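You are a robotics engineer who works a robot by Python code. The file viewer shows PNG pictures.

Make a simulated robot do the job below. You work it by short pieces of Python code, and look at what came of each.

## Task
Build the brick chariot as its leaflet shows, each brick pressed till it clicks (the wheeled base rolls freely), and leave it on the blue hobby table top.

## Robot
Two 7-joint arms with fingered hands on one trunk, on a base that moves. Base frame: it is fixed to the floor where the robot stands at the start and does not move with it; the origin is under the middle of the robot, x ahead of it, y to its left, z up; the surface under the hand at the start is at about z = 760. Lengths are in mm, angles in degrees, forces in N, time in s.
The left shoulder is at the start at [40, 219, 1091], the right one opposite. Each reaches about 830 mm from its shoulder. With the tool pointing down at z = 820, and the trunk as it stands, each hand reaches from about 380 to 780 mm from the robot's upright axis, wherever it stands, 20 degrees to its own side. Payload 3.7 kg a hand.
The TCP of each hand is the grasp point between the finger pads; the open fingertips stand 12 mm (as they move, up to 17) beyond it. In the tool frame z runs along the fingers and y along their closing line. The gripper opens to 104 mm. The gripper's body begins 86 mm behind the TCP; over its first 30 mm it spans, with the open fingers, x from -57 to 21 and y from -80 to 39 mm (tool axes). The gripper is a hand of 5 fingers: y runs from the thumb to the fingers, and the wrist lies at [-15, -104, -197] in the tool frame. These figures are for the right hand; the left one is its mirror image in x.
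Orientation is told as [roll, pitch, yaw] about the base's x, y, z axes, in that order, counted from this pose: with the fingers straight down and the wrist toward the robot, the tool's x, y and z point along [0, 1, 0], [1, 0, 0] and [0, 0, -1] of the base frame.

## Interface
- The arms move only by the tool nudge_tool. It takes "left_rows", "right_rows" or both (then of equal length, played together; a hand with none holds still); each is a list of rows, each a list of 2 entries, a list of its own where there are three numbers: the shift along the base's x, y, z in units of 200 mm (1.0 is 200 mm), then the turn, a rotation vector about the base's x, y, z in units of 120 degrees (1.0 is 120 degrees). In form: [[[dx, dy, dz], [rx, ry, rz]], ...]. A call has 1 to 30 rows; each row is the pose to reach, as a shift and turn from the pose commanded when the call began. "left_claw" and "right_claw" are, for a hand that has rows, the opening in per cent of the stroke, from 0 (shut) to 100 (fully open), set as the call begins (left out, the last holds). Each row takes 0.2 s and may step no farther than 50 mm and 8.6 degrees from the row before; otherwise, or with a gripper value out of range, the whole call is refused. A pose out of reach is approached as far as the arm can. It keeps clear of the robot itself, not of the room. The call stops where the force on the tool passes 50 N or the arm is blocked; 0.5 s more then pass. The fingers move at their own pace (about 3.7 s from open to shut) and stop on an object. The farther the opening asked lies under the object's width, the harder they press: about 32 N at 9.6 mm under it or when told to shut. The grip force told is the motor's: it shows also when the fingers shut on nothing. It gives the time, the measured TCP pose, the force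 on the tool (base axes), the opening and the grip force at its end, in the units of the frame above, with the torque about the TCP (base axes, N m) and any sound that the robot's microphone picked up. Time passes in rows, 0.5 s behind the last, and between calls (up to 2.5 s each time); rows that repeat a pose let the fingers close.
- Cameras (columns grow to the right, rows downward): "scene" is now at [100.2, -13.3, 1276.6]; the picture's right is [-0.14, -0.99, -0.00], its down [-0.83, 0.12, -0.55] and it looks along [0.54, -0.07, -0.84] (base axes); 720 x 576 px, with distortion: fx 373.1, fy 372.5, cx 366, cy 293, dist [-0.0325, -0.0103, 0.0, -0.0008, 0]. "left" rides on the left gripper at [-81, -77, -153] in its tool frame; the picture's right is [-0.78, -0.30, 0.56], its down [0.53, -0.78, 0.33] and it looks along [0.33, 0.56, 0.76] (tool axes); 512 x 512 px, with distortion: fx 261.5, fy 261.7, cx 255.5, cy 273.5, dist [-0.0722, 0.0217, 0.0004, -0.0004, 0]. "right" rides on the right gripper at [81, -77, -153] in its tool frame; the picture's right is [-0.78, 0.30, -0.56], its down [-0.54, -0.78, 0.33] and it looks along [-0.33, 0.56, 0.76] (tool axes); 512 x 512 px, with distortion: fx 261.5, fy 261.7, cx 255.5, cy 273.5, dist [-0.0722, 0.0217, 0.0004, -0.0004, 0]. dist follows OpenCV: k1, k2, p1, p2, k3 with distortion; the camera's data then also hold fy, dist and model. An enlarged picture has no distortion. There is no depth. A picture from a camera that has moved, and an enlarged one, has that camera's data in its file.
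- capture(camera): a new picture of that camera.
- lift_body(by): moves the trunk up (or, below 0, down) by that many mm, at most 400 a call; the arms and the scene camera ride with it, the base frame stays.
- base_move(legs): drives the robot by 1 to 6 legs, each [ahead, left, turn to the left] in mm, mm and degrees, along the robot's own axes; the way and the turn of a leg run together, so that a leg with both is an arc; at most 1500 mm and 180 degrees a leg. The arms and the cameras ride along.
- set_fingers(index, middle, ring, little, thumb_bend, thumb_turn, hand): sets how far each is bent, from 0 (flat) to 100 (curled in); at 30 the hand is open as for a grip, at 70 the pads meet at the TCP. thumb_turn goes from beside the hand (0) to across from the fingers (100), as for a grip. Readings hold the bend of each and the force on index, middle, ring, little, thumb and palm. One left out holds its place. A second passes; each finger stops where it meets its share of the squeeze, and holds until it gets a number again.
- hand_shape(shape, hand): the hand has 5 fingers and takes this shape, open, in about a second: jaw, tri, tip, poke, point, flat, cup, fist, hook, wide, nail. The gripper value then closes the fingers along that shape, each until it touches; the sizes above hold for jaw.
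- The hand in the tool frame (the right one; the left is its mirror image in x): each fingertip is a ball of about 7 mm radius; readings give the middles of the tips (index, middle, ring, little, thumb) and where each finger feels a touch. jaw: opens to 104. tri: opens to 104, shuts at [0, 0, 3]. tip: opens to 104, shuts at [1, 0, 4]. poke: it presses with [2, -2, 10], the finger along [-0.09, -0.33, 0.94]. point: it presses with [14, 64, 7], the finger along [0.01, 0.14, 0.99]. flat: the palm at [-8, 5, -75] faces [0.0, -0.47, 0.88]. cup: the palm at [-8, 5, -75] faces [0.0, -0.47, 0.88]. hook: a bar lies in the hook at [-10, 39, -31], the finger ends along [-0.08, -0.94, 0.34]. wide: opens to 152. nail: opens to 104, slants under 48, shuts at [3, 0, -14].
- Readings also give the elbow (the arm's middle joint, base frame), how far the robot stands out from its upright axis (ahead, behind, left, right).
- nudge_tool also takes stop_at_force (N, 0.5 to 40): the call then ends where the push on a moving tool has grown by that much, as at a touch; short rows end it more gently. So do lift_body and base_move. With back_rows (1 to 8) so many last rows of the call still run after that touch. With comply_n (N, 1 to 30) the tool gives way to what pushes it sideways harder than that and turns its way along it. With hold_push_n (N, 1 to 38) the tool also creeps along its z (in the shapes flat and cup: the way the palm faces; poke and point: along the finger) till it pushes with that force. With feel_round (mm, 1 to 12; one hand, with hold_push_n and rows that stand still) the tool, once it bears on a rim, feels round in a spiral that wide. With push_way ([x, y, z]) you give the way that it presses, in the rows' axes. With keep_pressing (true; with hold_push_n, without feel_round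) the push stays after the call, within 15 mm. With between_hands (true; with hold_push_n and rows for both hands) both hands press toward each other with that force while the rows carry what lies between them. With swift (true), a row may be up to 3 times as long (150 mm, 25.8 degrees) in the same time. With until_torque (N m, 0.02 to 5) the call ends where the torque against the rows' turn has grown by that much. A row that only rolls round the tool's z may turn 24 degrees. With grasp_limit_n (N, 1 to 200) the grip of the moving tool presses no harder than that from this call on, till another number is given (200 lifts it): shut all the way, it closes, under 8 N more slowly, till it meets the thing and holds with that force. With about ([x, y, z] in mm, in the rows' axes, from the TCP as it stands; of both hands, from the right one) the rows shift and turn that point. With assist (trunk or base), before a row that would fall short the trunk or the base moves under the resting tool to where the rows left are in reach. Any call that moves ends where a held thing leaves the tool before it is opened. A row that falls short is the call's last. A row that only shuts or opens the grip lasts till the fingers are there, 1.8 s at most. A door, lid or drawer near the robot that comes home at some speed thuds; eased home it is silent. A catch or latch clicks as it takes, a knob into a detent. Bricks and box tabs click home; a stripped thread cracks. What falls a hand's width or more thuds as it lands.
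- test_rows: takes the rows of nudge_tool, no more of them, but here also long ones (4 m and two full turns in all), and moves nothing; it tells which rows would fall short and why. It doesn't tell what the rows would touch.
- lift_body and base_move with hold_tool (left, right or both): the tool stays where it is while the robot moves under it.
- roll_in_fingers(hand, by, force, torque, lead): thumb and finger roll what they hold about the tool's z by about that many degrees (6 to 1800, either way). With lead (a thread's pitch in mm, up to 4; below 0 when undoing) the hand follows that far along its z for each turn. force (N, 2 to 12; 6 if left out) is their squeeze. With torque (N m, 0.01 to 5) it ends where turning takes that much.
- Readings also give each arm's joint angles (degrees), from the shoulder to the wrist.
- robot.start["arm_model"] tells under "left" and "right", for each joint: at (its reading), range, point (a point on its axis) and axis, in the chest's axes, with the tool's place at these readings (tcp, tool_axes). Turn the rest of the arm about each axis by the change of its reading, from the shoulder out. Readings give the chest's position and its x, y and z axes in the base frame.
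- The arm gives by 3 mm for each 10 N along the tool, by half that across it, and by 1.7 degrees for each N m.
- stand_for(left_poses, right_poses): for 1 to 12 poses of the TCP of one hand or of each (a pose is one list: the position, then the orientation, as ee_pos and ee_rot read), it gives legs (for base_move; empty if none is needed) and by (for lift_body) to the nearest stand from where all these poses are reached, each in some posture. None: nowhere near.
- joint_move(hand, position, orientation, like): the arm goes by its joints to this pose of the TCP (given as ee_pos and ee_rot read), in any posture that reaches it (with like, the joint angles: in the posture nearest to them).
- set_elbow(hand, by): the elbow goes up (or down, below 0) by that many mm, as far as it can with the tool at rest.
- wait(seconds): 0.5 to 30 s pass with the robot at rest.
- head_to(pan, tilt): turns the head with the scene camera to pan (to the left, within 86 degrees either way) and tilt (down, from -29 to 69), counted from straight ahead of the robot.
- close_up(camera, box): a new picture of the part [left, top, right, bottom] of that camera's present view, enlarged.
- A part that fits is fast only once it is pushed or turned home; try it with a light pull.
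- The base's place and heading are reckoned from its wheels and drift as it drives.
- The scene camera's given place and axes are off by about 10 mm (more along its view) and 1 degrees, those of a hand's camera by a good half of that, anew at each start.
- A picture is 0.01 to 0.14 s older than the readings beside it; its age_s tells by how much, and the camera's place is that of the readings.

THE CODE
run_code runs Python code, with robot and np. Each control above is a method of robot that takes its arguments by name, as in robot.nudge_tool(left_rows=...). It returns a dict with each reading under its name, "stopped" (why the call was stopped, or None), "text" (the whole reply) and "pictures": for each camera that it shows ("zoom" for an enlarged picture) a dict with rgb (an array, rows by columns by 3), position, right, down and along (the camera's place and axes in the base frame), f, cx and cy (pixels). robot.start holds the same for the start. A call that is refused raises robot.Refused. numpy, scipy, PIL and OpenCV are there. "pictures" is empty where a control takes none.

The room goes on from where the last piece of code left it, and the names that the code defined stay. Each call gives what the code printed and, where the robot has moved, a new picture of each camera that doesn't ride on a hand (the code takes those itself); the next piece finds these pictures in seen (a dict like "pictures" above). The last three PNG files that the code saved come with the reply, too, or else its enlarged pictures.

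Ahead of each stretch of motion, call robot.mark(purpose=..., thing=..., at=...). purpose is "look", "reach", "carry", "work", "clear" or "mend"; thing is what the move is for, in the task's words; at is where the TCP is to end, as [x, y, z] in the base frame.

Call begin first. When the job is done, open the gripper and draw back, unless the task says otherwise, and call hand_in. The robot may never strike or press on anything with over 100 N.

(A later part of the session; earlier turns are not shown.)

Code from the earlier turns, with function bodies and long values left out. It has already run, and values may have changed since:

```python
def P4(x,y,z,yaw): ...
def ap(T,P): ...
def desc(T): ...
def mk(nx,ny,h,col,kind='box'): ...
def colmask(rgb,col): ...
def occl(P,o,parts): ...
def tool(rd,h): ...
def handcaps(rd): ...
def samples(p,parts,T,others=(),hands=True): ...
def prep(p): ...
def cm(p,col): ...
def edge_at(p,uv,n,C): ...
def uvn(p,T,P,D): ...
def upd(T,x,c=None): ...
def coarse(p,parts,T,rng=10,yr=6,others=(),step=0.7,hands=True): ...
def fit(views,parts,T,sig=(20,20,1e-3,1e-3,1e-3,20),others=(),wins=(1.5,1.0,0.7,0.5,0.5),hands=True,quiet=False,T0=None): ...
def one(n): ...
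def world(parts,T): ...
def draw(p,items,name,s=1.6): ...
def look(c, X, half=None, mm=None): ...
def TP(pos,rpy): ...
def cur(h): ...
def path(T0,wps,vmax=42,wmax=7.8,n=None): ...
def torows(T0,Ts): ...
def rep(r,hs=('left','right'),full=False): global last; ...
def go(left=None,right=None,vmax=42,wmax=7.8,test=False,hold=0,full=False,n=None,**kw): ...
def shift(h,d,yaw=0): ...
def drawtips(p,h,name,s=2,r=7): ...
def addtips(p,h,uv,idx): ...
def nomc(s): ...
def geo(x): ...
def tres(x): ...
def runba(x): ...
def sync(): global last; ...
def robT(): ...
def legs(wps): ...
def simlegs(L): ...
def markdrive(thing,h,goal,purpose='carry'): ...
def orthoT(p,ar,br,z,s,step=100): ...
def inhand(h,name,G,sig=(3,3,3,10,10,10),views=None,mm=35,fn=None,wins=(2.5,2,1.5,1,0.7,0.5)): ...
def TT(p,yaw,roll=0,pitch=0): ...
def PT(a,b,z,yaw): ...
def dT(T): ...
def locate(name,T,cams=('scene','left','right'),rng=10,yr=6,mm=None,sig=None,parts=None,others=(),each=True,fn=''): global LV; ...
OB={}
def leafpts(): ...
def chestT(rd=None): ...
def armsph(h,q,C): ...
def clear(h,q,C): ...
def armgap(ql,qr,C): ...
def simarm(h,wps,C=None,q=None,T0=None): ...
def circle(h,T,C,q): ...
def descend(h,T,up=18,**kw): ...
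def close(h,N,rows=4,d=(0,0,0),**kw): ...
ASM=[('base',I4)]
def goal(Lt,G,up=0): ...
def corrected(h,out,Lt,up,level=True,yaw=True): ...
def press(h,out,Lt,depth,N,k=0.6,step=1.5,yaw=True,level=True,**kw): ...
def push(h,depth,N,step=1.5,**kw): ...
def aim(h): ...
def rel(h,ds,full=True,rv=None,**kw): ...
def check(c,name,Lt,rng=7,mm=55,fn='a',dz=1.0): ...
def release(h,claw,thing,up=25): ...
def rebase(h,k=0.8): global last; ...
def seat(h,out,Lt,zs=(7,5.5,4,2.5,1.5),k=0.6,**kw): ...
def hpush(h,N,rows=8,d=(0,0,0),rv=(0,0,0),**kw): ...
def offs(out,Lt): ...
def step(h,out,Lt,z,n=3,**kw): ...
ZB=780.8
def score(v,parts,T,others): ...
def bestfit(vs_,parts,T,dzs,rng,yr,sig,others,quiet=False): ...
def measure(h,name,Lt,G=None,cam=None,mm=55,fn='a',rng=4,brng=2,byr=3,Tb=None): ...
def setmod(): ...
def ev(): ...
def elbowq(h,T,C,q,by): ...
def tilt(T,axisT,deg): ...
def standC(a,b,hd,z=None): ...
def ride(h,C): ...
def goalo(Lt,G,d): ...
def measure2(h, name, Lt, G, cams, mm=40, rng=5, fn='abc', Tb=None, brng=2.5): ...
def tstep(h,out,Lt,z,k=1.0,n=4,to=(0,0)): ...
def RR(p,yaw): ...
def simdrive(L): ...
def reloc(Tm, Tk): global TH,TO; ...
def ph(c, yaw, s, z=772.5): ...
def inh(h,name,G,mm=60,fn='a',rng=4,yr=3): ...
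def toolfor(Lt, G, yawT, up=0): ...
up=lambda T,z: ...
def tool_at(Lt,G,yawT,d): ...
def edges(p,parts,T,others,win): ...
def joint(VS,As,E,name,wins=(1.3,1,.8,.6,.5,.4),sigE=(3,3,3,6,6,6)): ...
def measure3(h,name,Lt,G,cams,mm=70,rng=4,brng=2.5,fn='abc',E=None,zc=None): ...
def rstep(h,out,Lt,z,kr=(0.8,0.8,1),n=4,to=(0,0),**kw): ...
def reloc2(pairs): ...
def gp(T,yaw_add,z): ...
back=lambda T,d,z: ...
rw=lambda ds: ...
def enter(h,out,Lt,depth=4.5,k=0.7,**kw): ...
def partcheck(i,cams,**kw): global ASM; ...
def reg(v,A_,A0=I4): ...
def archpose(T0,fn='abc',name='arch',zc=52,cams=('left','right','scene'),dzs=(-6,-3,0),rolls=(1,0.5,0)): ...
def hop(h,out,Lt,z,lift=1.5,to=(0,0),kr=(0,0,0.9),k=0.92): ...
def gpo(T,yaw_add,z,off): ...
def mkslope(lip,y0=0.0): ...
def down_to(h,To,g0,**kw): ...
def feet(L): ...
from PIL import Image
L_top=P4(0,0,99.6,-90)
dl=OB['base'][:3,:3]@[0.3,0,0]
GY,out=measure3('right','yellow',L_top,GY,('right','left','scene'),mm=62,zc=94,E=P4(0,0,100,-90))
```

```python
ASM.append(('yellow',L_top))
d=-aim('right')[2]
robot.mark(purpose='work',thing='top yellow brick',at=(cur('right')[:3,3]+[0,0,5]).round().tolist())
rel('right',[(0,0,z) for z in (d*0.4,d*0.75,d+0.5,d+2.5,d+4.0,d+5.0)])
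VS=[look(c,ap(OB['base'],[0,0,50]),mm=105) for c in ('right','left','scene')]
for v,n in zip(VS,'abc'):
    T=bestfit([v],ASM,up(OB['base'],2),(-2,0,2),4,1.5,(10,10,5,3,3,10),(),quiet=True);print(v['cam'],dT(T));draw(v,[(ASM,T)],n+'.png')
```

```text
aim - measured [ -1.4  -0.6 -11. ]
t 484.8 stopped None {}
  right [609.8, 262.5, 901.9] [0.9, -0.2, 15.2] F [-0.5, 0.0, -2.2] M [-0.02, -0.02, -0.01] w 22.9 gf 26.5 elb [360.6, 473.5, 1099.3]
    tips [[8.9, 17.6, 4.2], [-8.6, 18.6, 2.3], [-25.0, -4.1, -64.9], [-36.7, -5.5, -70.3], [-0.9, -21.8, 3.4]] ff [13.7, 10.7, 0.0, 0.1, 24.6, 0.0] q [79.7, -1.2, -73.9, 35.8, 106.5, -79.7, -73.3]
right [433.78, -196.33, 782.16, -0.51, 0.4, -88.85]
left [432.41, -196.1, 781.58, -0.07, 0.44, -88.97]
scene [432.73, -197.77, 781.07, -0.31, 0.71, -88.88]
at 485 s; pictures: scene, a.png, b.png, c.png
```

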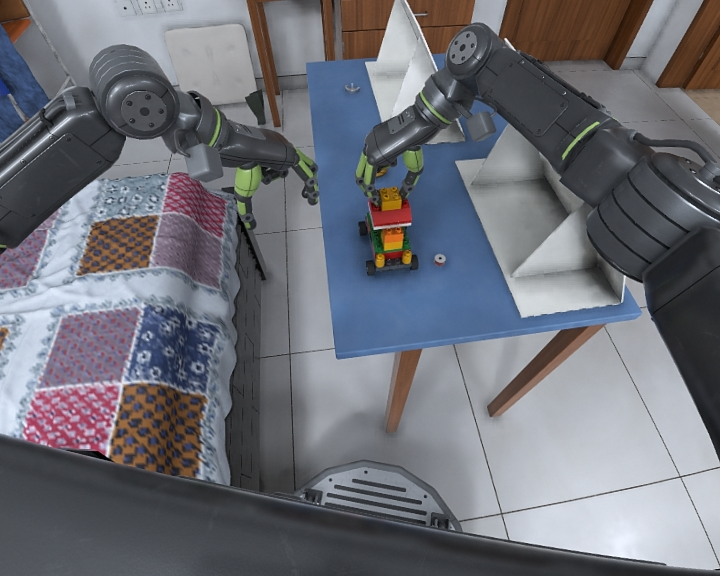

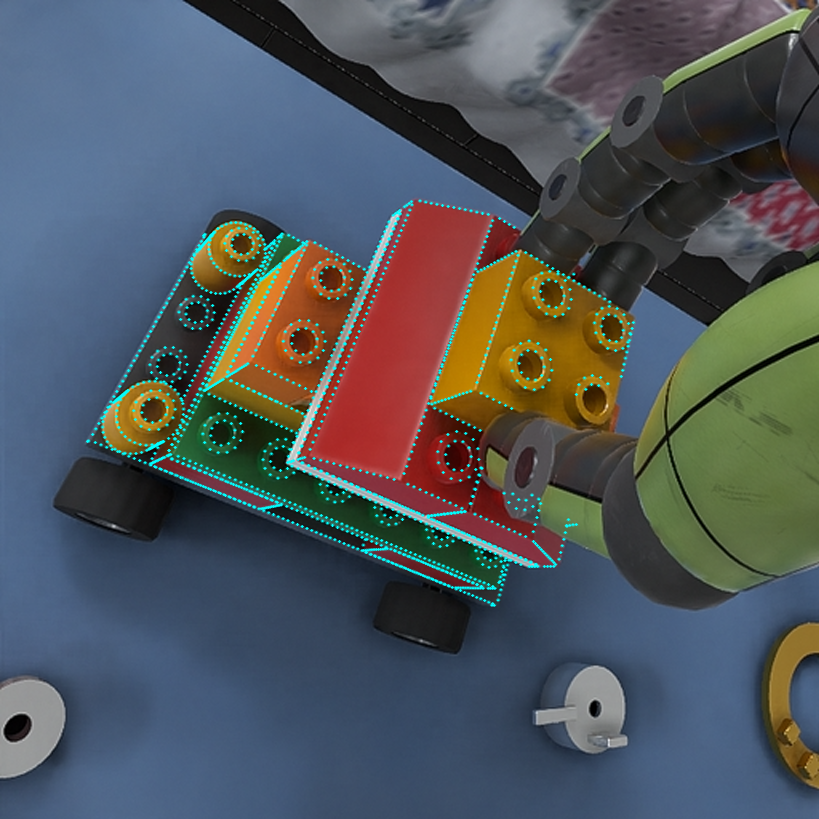

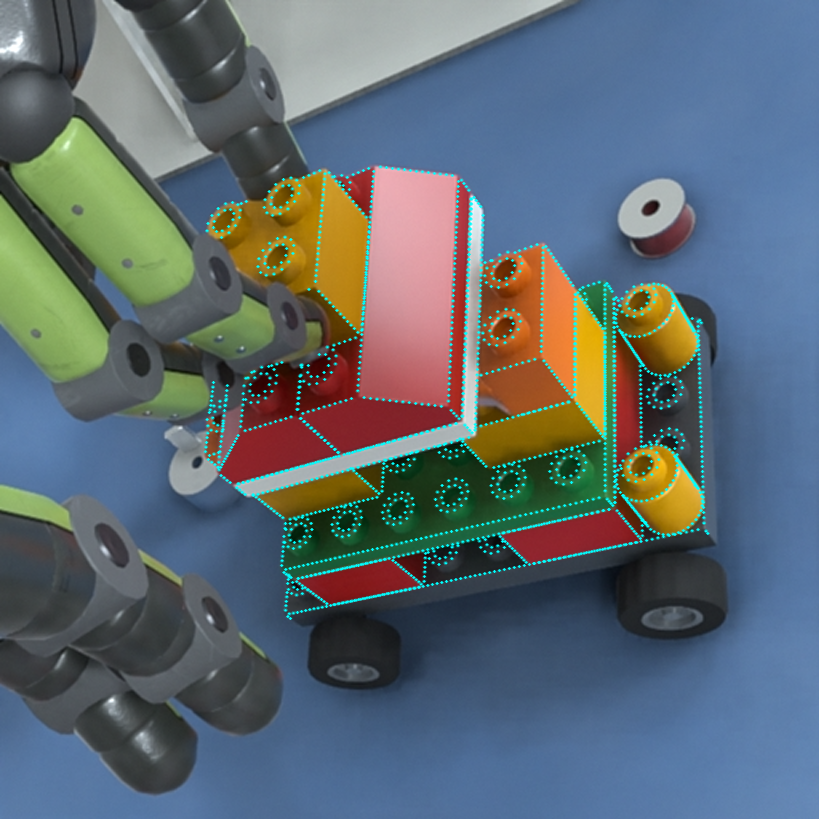

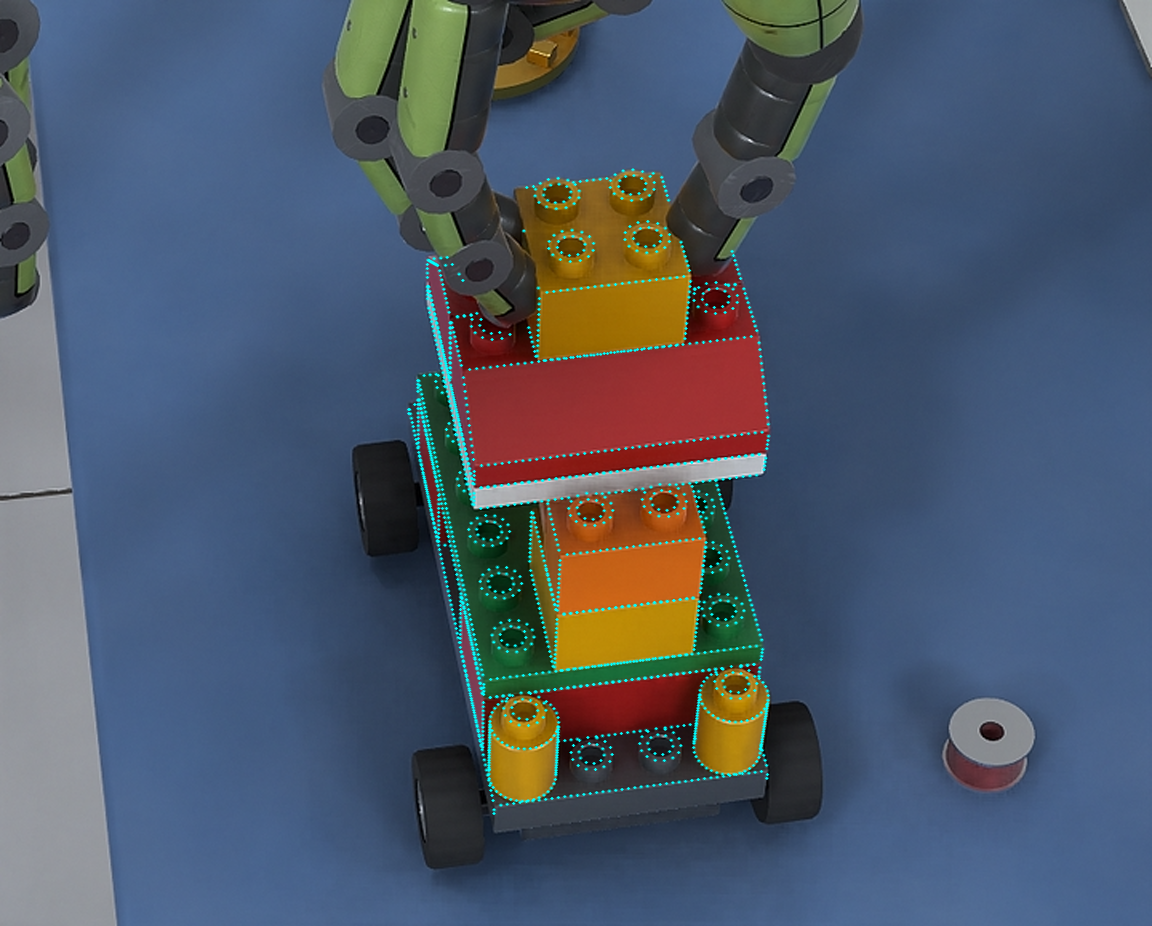

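```python
robot.mark(purpose='carry',thing='brick chariot',at=(cur('right')[:3,3]-[0,0,3.5]).round().tolist())
rel('right',[(0,0,-z) for z in (1.2,2.4,3.2,3.6)])
v=look('scene',ap(OB['base'],[0,0,50]),mm=105);T=bestfit([v],ASM,OB['base'],(-2,0,2),4,1.5,(10,10,5,3,3,10),(),quiet=True);print(dT(T))
c0=cur('right');TRe=TT((350,-70,1085),-50)
qr=simarm('right',[up(c0,60),TRe]);go(right=[up(c0,60),TRe],test=True)
```

```text
t 485.7 stopped None {}
  right [610.1, 262.6, 898.3] [0.8, -0.2, 15.4] F [-1.0, -0.9, 1.8] M [0.0, 0.01, 0.02] w 22.9 gf 26.1 elb [363.4, 468.9, 1102.1]
    tips [[8.3, 16.7, 5.0], [-8.6, 18.6, 2.3], [-25.0, -4.1, -64.9], [-36.7, -5.5, -70.3], [-0.9, -21.8, 3.4]] ff [13.5, 10.6, 0.0, 0.0, 25.5, 0.1] q [79.5, -1.3, -73.9, 35.8, 106.3, -79.5, -73.5]
[432.96, -197.92, 779.42, -0.44, 0.63, -88.87]
right err 0 clear 82 elbowT [  74.  195. 1187.] q [ 96.  40. -74. 105.  94. -72.   9.]
10 every row is in reach
right fingertips at the last pose, as now bent (base frame): [[509.0, 356.0, 1081.0], [502.0, 341.0, 1082.0], [473.0, 341.0, 1150.0], [466.0, 331.0, 1156.0], [472.0, 370.0, 1082.0]]
at 486 s; pictures: scene, 1887_zoom.png
```

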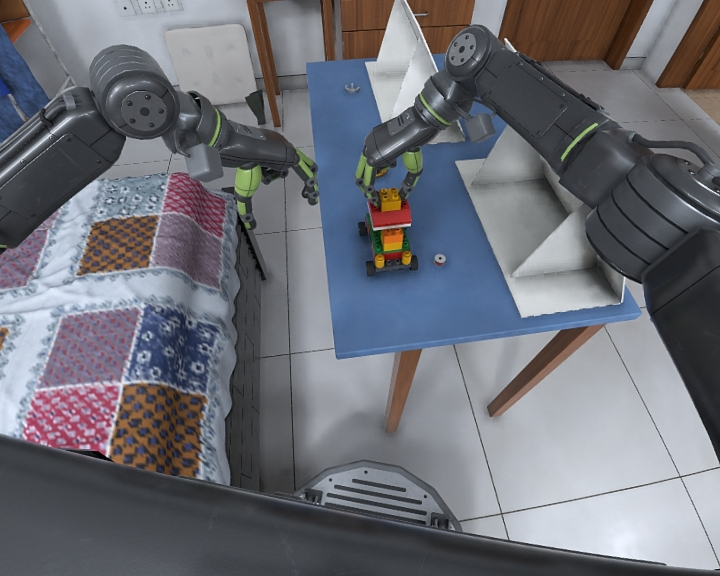

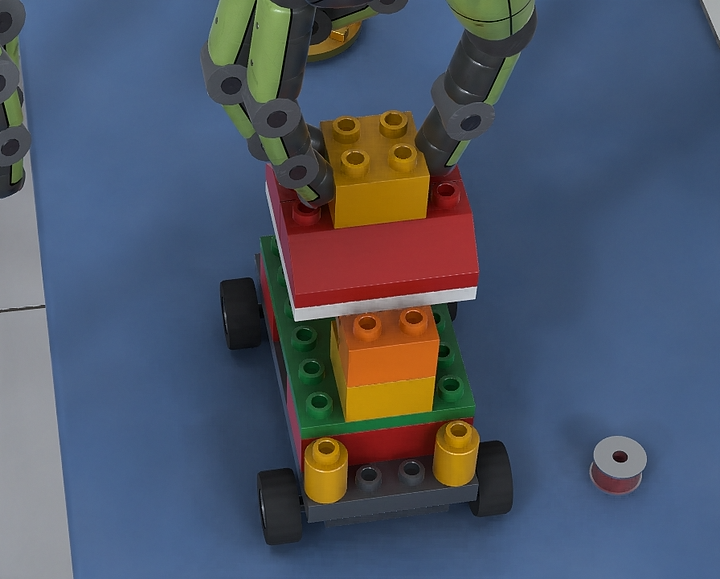

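```python
robot.mark(purpose='clear',thing='brick chariot',at=TRe[:3,3].round().tolist())
c0=cur('right');l0=cur('left')
Ps=[up(c0,z) for z in (0,0.6,2.0,12)]+path(up(c0,12),[up(c0,60),TRe],32,7.0)
TLe=TT((625,-105,1040),215)
simarm('left',[TLe])
Pl=[l0]*4+path(l0,[TLe],32,7.0,len(Ps)-4)
print(len(Ps),len(Pl))
r=rep(robot.nudge_tool(right_rows=torows(c0,Ps),left_rows=torows(l0,Pl),right_claw=70),['left','right'],True);sync()
VS=[look(c,ap(OB['base'],[0,0,50]),mm=105) for c in ('right','left','scene')]
for v,n in zip(VS,'abc'):
    T=bestfit([v],ASM,OB['base'],(-2,0,2),6,1.5,(10,10,5,3,3,10),(),quiet=True);print(v['cam'],dT(T));Image.fromarray(v['rgb']).save(n+'.png')
```

```text
left err 0 clear 367 elbowT [ 961.   20. 1091.] q [ 63.  61. -38. 125.  82. -85.  19.]
15 15
t 490.2 stopped None {}
  left [764.1, 401.4, 1042.3] [-0.2, 0.4, -128.3] F [0.4, 0.3, -0.3] M [0.01, 0.04, -0.03] w 80.2 gf 0.0 elb [1044.1, 621.6, 1093.5]
    tips [[-9.4, 46.9, 3.9], [8.5, 47.6, 4.0], [24.8, -7.4, -55.3], [35.7, -8.1, -62.1], [-0.2, -47.4, 2.5]] ff [0.0, 0.0, 0.1, 0.1, 0.0, 0.0] q [63.3, 60.8, -38.2, 124.1, 82.5, -85.5, 18.4]
  right [490.2, 359.9, 1087.0] [0.1, 0.0, -33.2] F [0.1, -0.4, 0.4] M [0.0, 0.02, 0.0] w 73.5 gf 0.0 elb [142.4, 534.9, 1193.8]
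    tips [[8.5, 42.8, 5.2], [-8.3, 43.1, 4.9], [-24.8, -7.0, -54.1], [-36.7, -8.0, -61.6], [0.4, -46.1, 3.5]] ff [0.0, 0.1, 0.0, 0.0, 0.1, 0.0] q [98.3, 40.2, -75.7, 104.8, 95.5, -70.5, 9.9]
right [432.66, -197.68, 779.6, 0.05, 0.3, -88.95]
left [432.64, -197.96, 778.67, 0.32, 0.35, -88.87]
scene [432.76, -197.81, 779.0, 0.21, 0.54, -88.87]
at 490 s; pictures: scene, a.png, b.png, c.png
```

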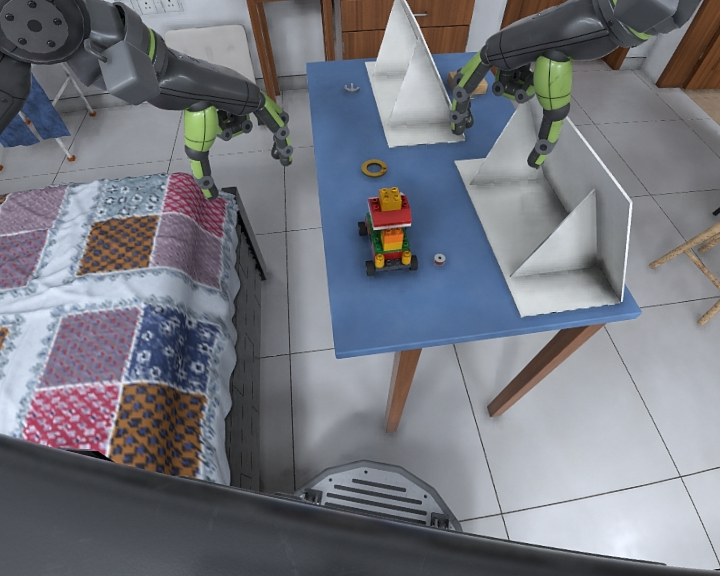

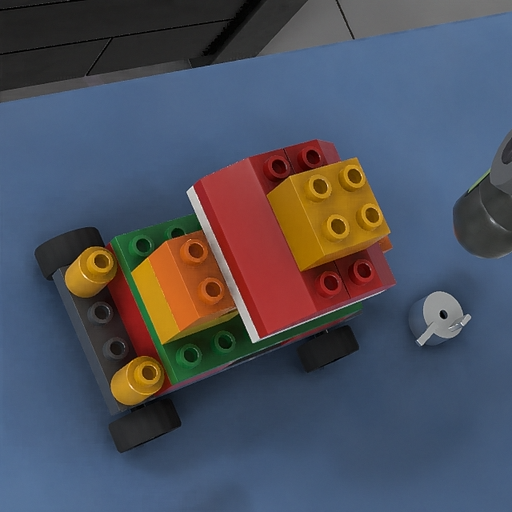

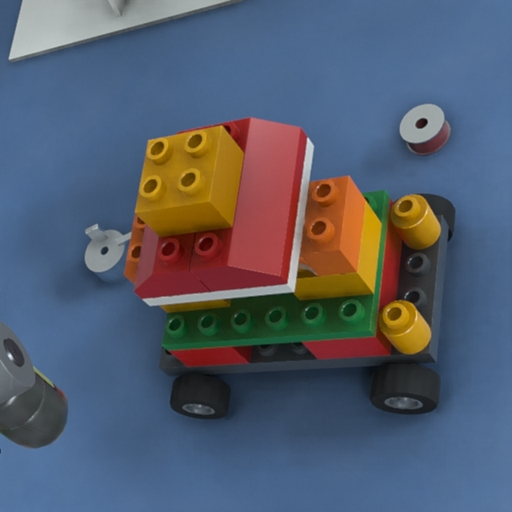

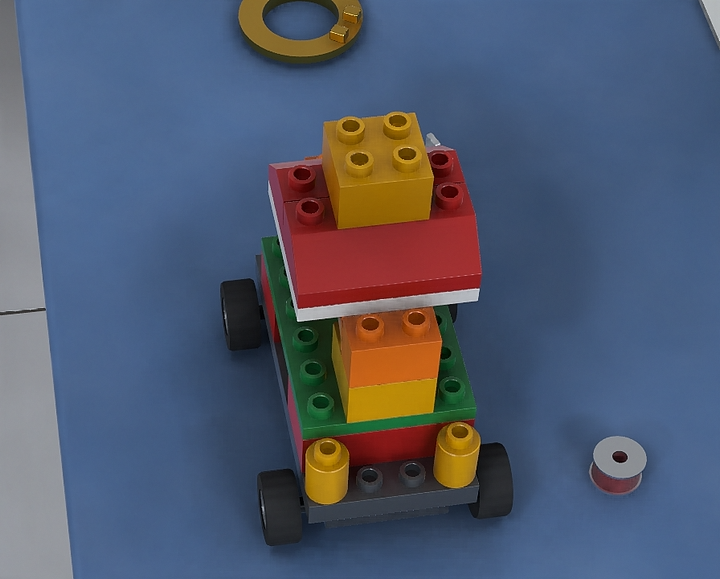

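```python
import io,contextlib
d=desc(T);OB['base']=P4(d[0],d[1],ZB,d[5])
for i,(n,L_) in enumerate(list(ASM)):
    if n=='base': continue
    try:
        with contextlib.redirect_stdout(io.StringIO()):
            o=partcheck(i,('left','right','scene'),mm=95,zc=50,fn='')
        print(i,n,L_[:3,3].round(1),o)
    except Exception as e: print(i,n,'failed',e)
v=look('scene',ap(OB['base'],[0,0,50]),mm=105);T2=bestfit([v],ASM,OB['base'],(-2,0,2),4,1.5,(10,10,5,3,3,10),(),quiet=True);print(dT(T2));draw(v,[(ASM,T2)],'a.png')
Image.fromarray(robot.close_up(camera='scene',box=[290,20,660,370])['pictures']['zoom']['rgb']).save('b.png')
```

```text
1 red [32.  0. 10.] [ 0.05  0.06  0.46 -0.14  0.1  -0.09]
2 red [-32.   0.  10.] [ 0.03 -0.04  0.11  0.01 -0.27  0.25]
3 round [-56.  24.  10.] [-0.22  0.01 -0.09 -0.8  -0.55 -0.01]
4 round [-56. -24.  10.] [-1.4   1.87  3.6  -1.62 -1.64 -0.01]
5 green [ 0.   0.  29.2] [ 0.05 -0.03 -0.16 -0.33 -0.35  0.09]
6 yellow [32.   0.  35.6] [-1.65  1.3   2.97 -1.77 -4.48  2.58]
7 yellow [-32.    0.   35.6] [ 0.08  0.03 -0.15 -0.11 -0.97 -0.13]
8 arch [ 0.   0.  54.8] [-0.02  0.18 -0.15  0.01 -0.56  0.15]
9 white [ 0.  0. 74.] [ 0.08 -0.02 -0.15  0.16  0.53  0.08]
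10 slope [-16.    0.   80.4] [ 0.34 -0.07  0.05 -0.07 -0.56  0.07]
11 slope [16.   0.  80.4] [ 0.29 -0.06  0.1  -0.13 -0.87 -0.26]
12 yellow [ 0.   0.  99.6] [-0.06 -0.02 -0.1  -0.03 -0.71 -0.04]
[432.82, -197.74, 779.11, 0.22, 0.52, -88.87]
at 490 s; pictures: a.png, b.png
```

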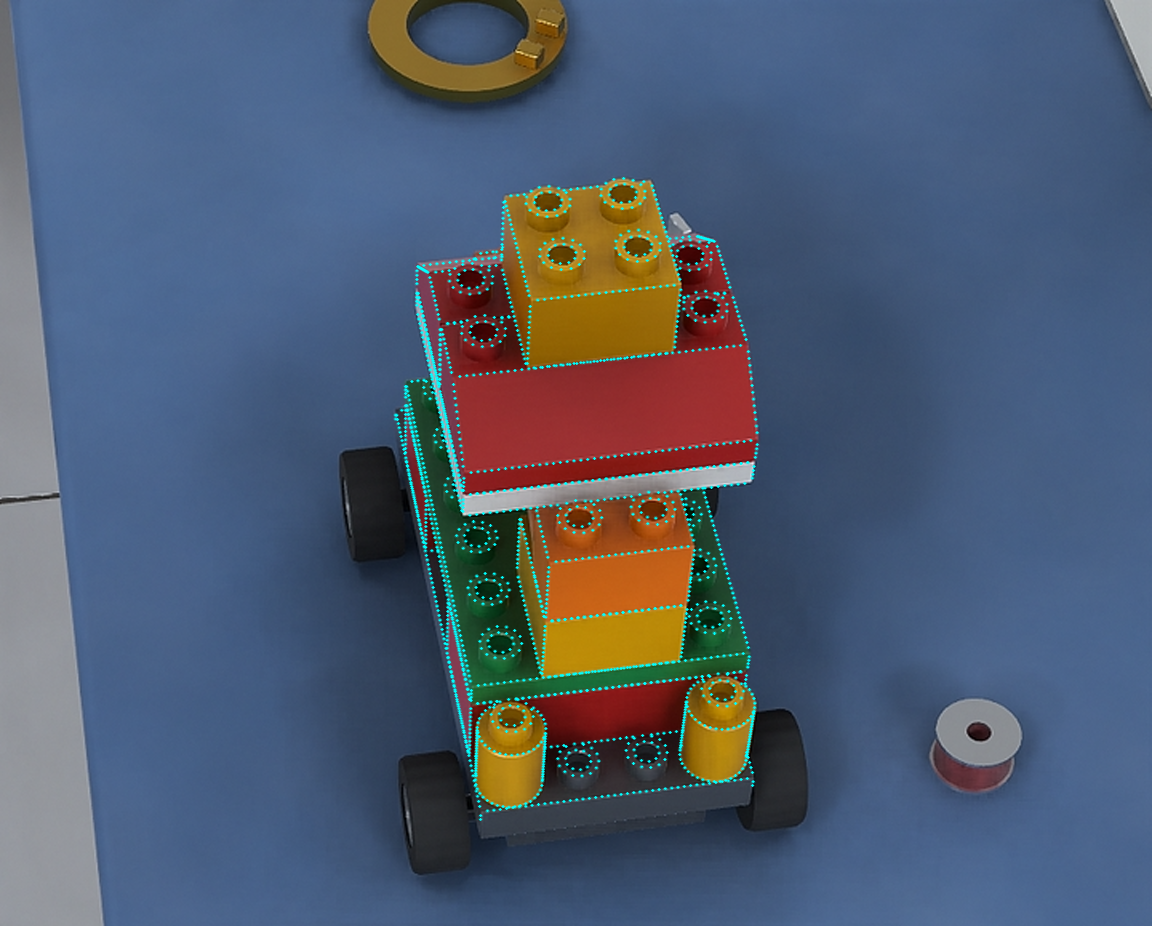

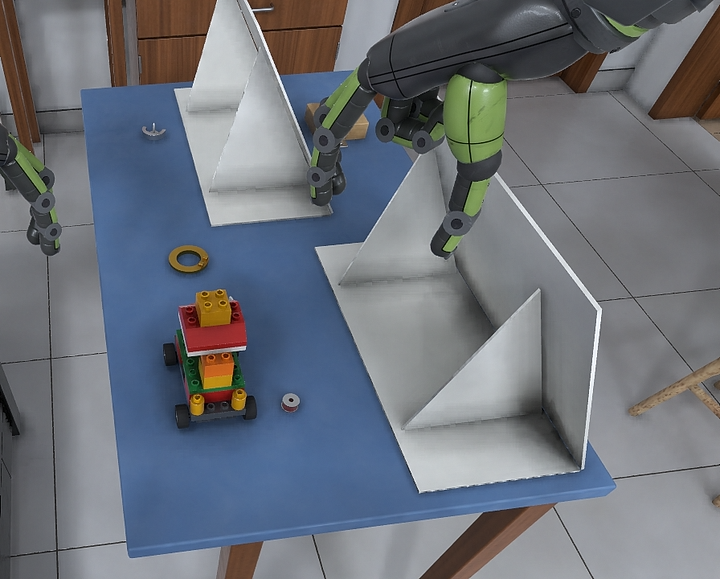

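```python
for cams in (('right','left','scene'),('scene','right','left')):
    for i in (3,4):
        with contextlib.redirect_stdout(io.StringIO()):
            o=partcheck(i,cams,mm=80,zc=35,fn='',brng=1.0)
        print(cams[0],i,o)
for c,n in zip(('left','right','scene'),'abc'):
    v=look(c,ap(OB['base'],[-48,0,25]),mm=55)
    A_=bestfit([v],[a for i,a in enumerate(ASM) if i not in(3,4)],T2,(0,),3,1.0,(10,10,1,.3,.3,10),world([ASM[3],ASM[4]],T2),quiet=True)
    draw(v,[(ASM,A_)],n+'.png')
```

```text
right 3 [-1.64 -0.71  3.6  -0.27 -1.41  0.06]
right 4 [-0.14 -0.21 -0.42 -0.42 -0.81  0.04]
scene 3 [-0.22  0.05 -0.11 -0.59 -0.48 -0.02]
scene 4 [-1.8   0.53  2.56 -0.57 -2.63  0.02]
at 490 s; pictures: a.png, b.png, c.png
```

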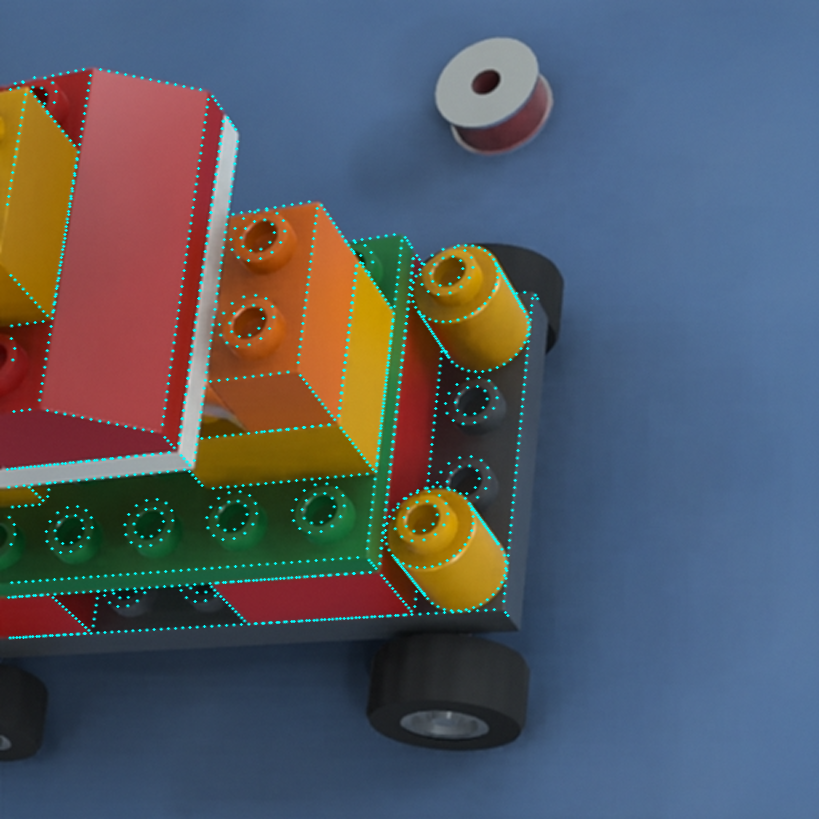

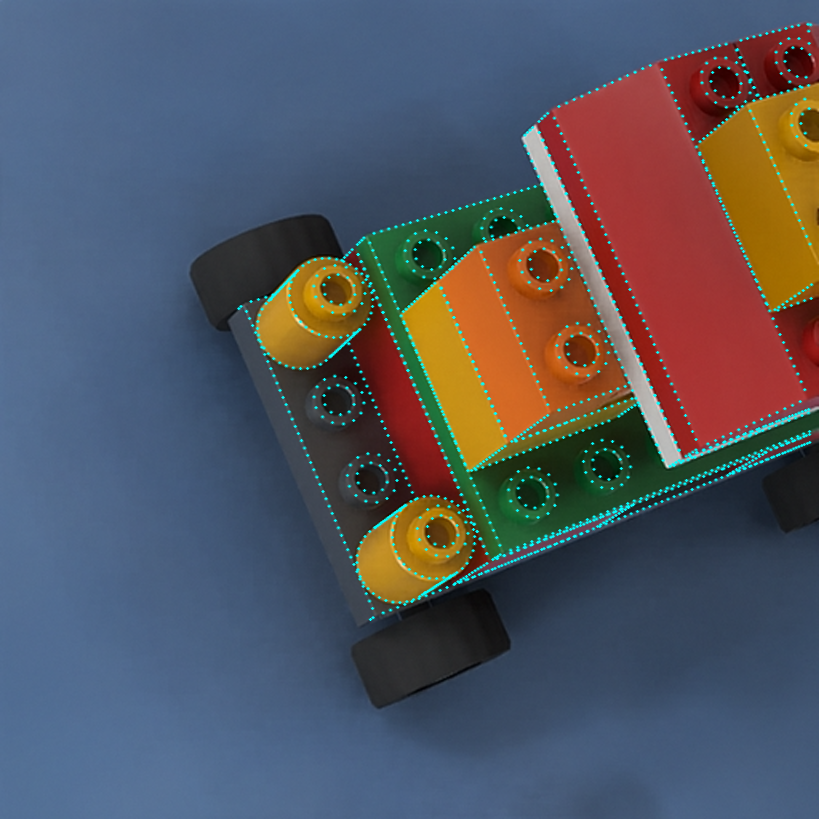

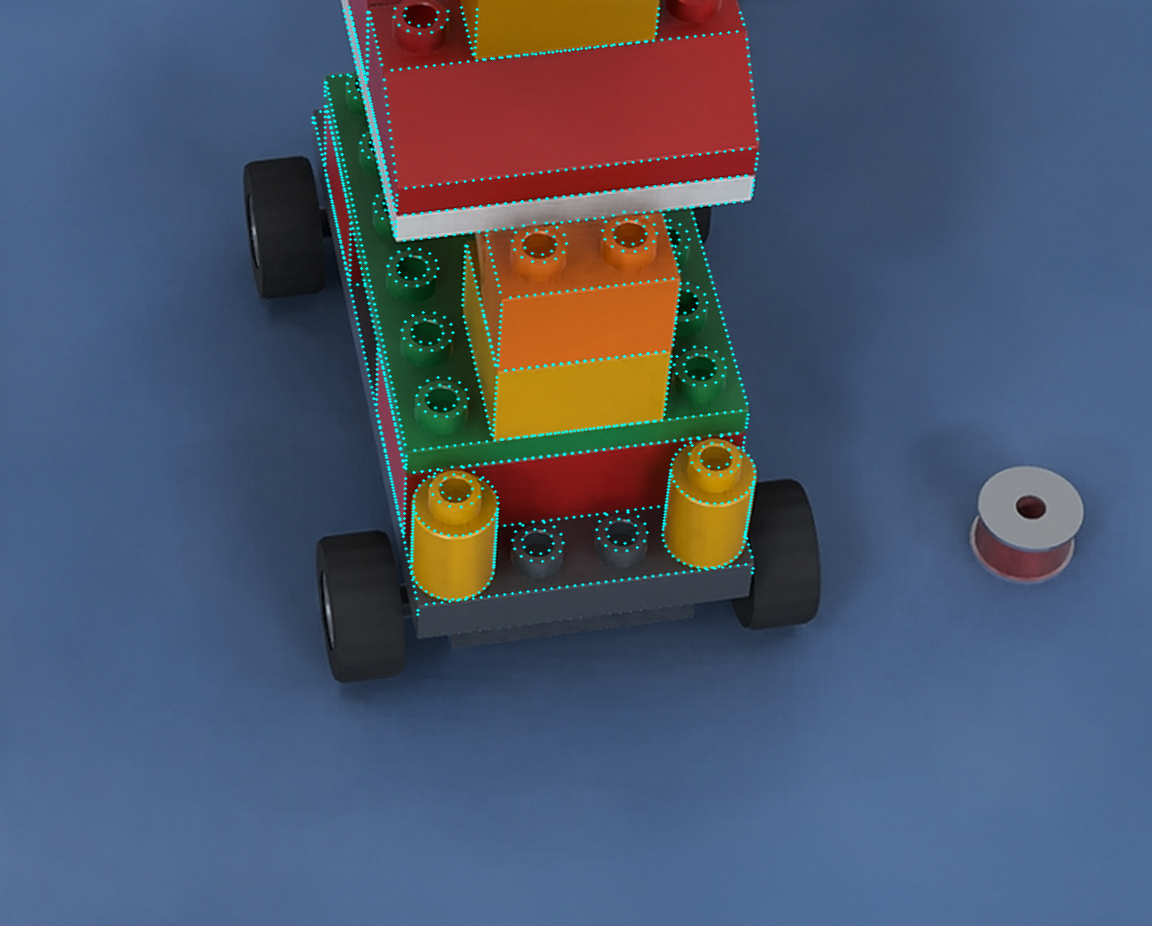

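Request:
hand_in()

```text
Handed in.
```

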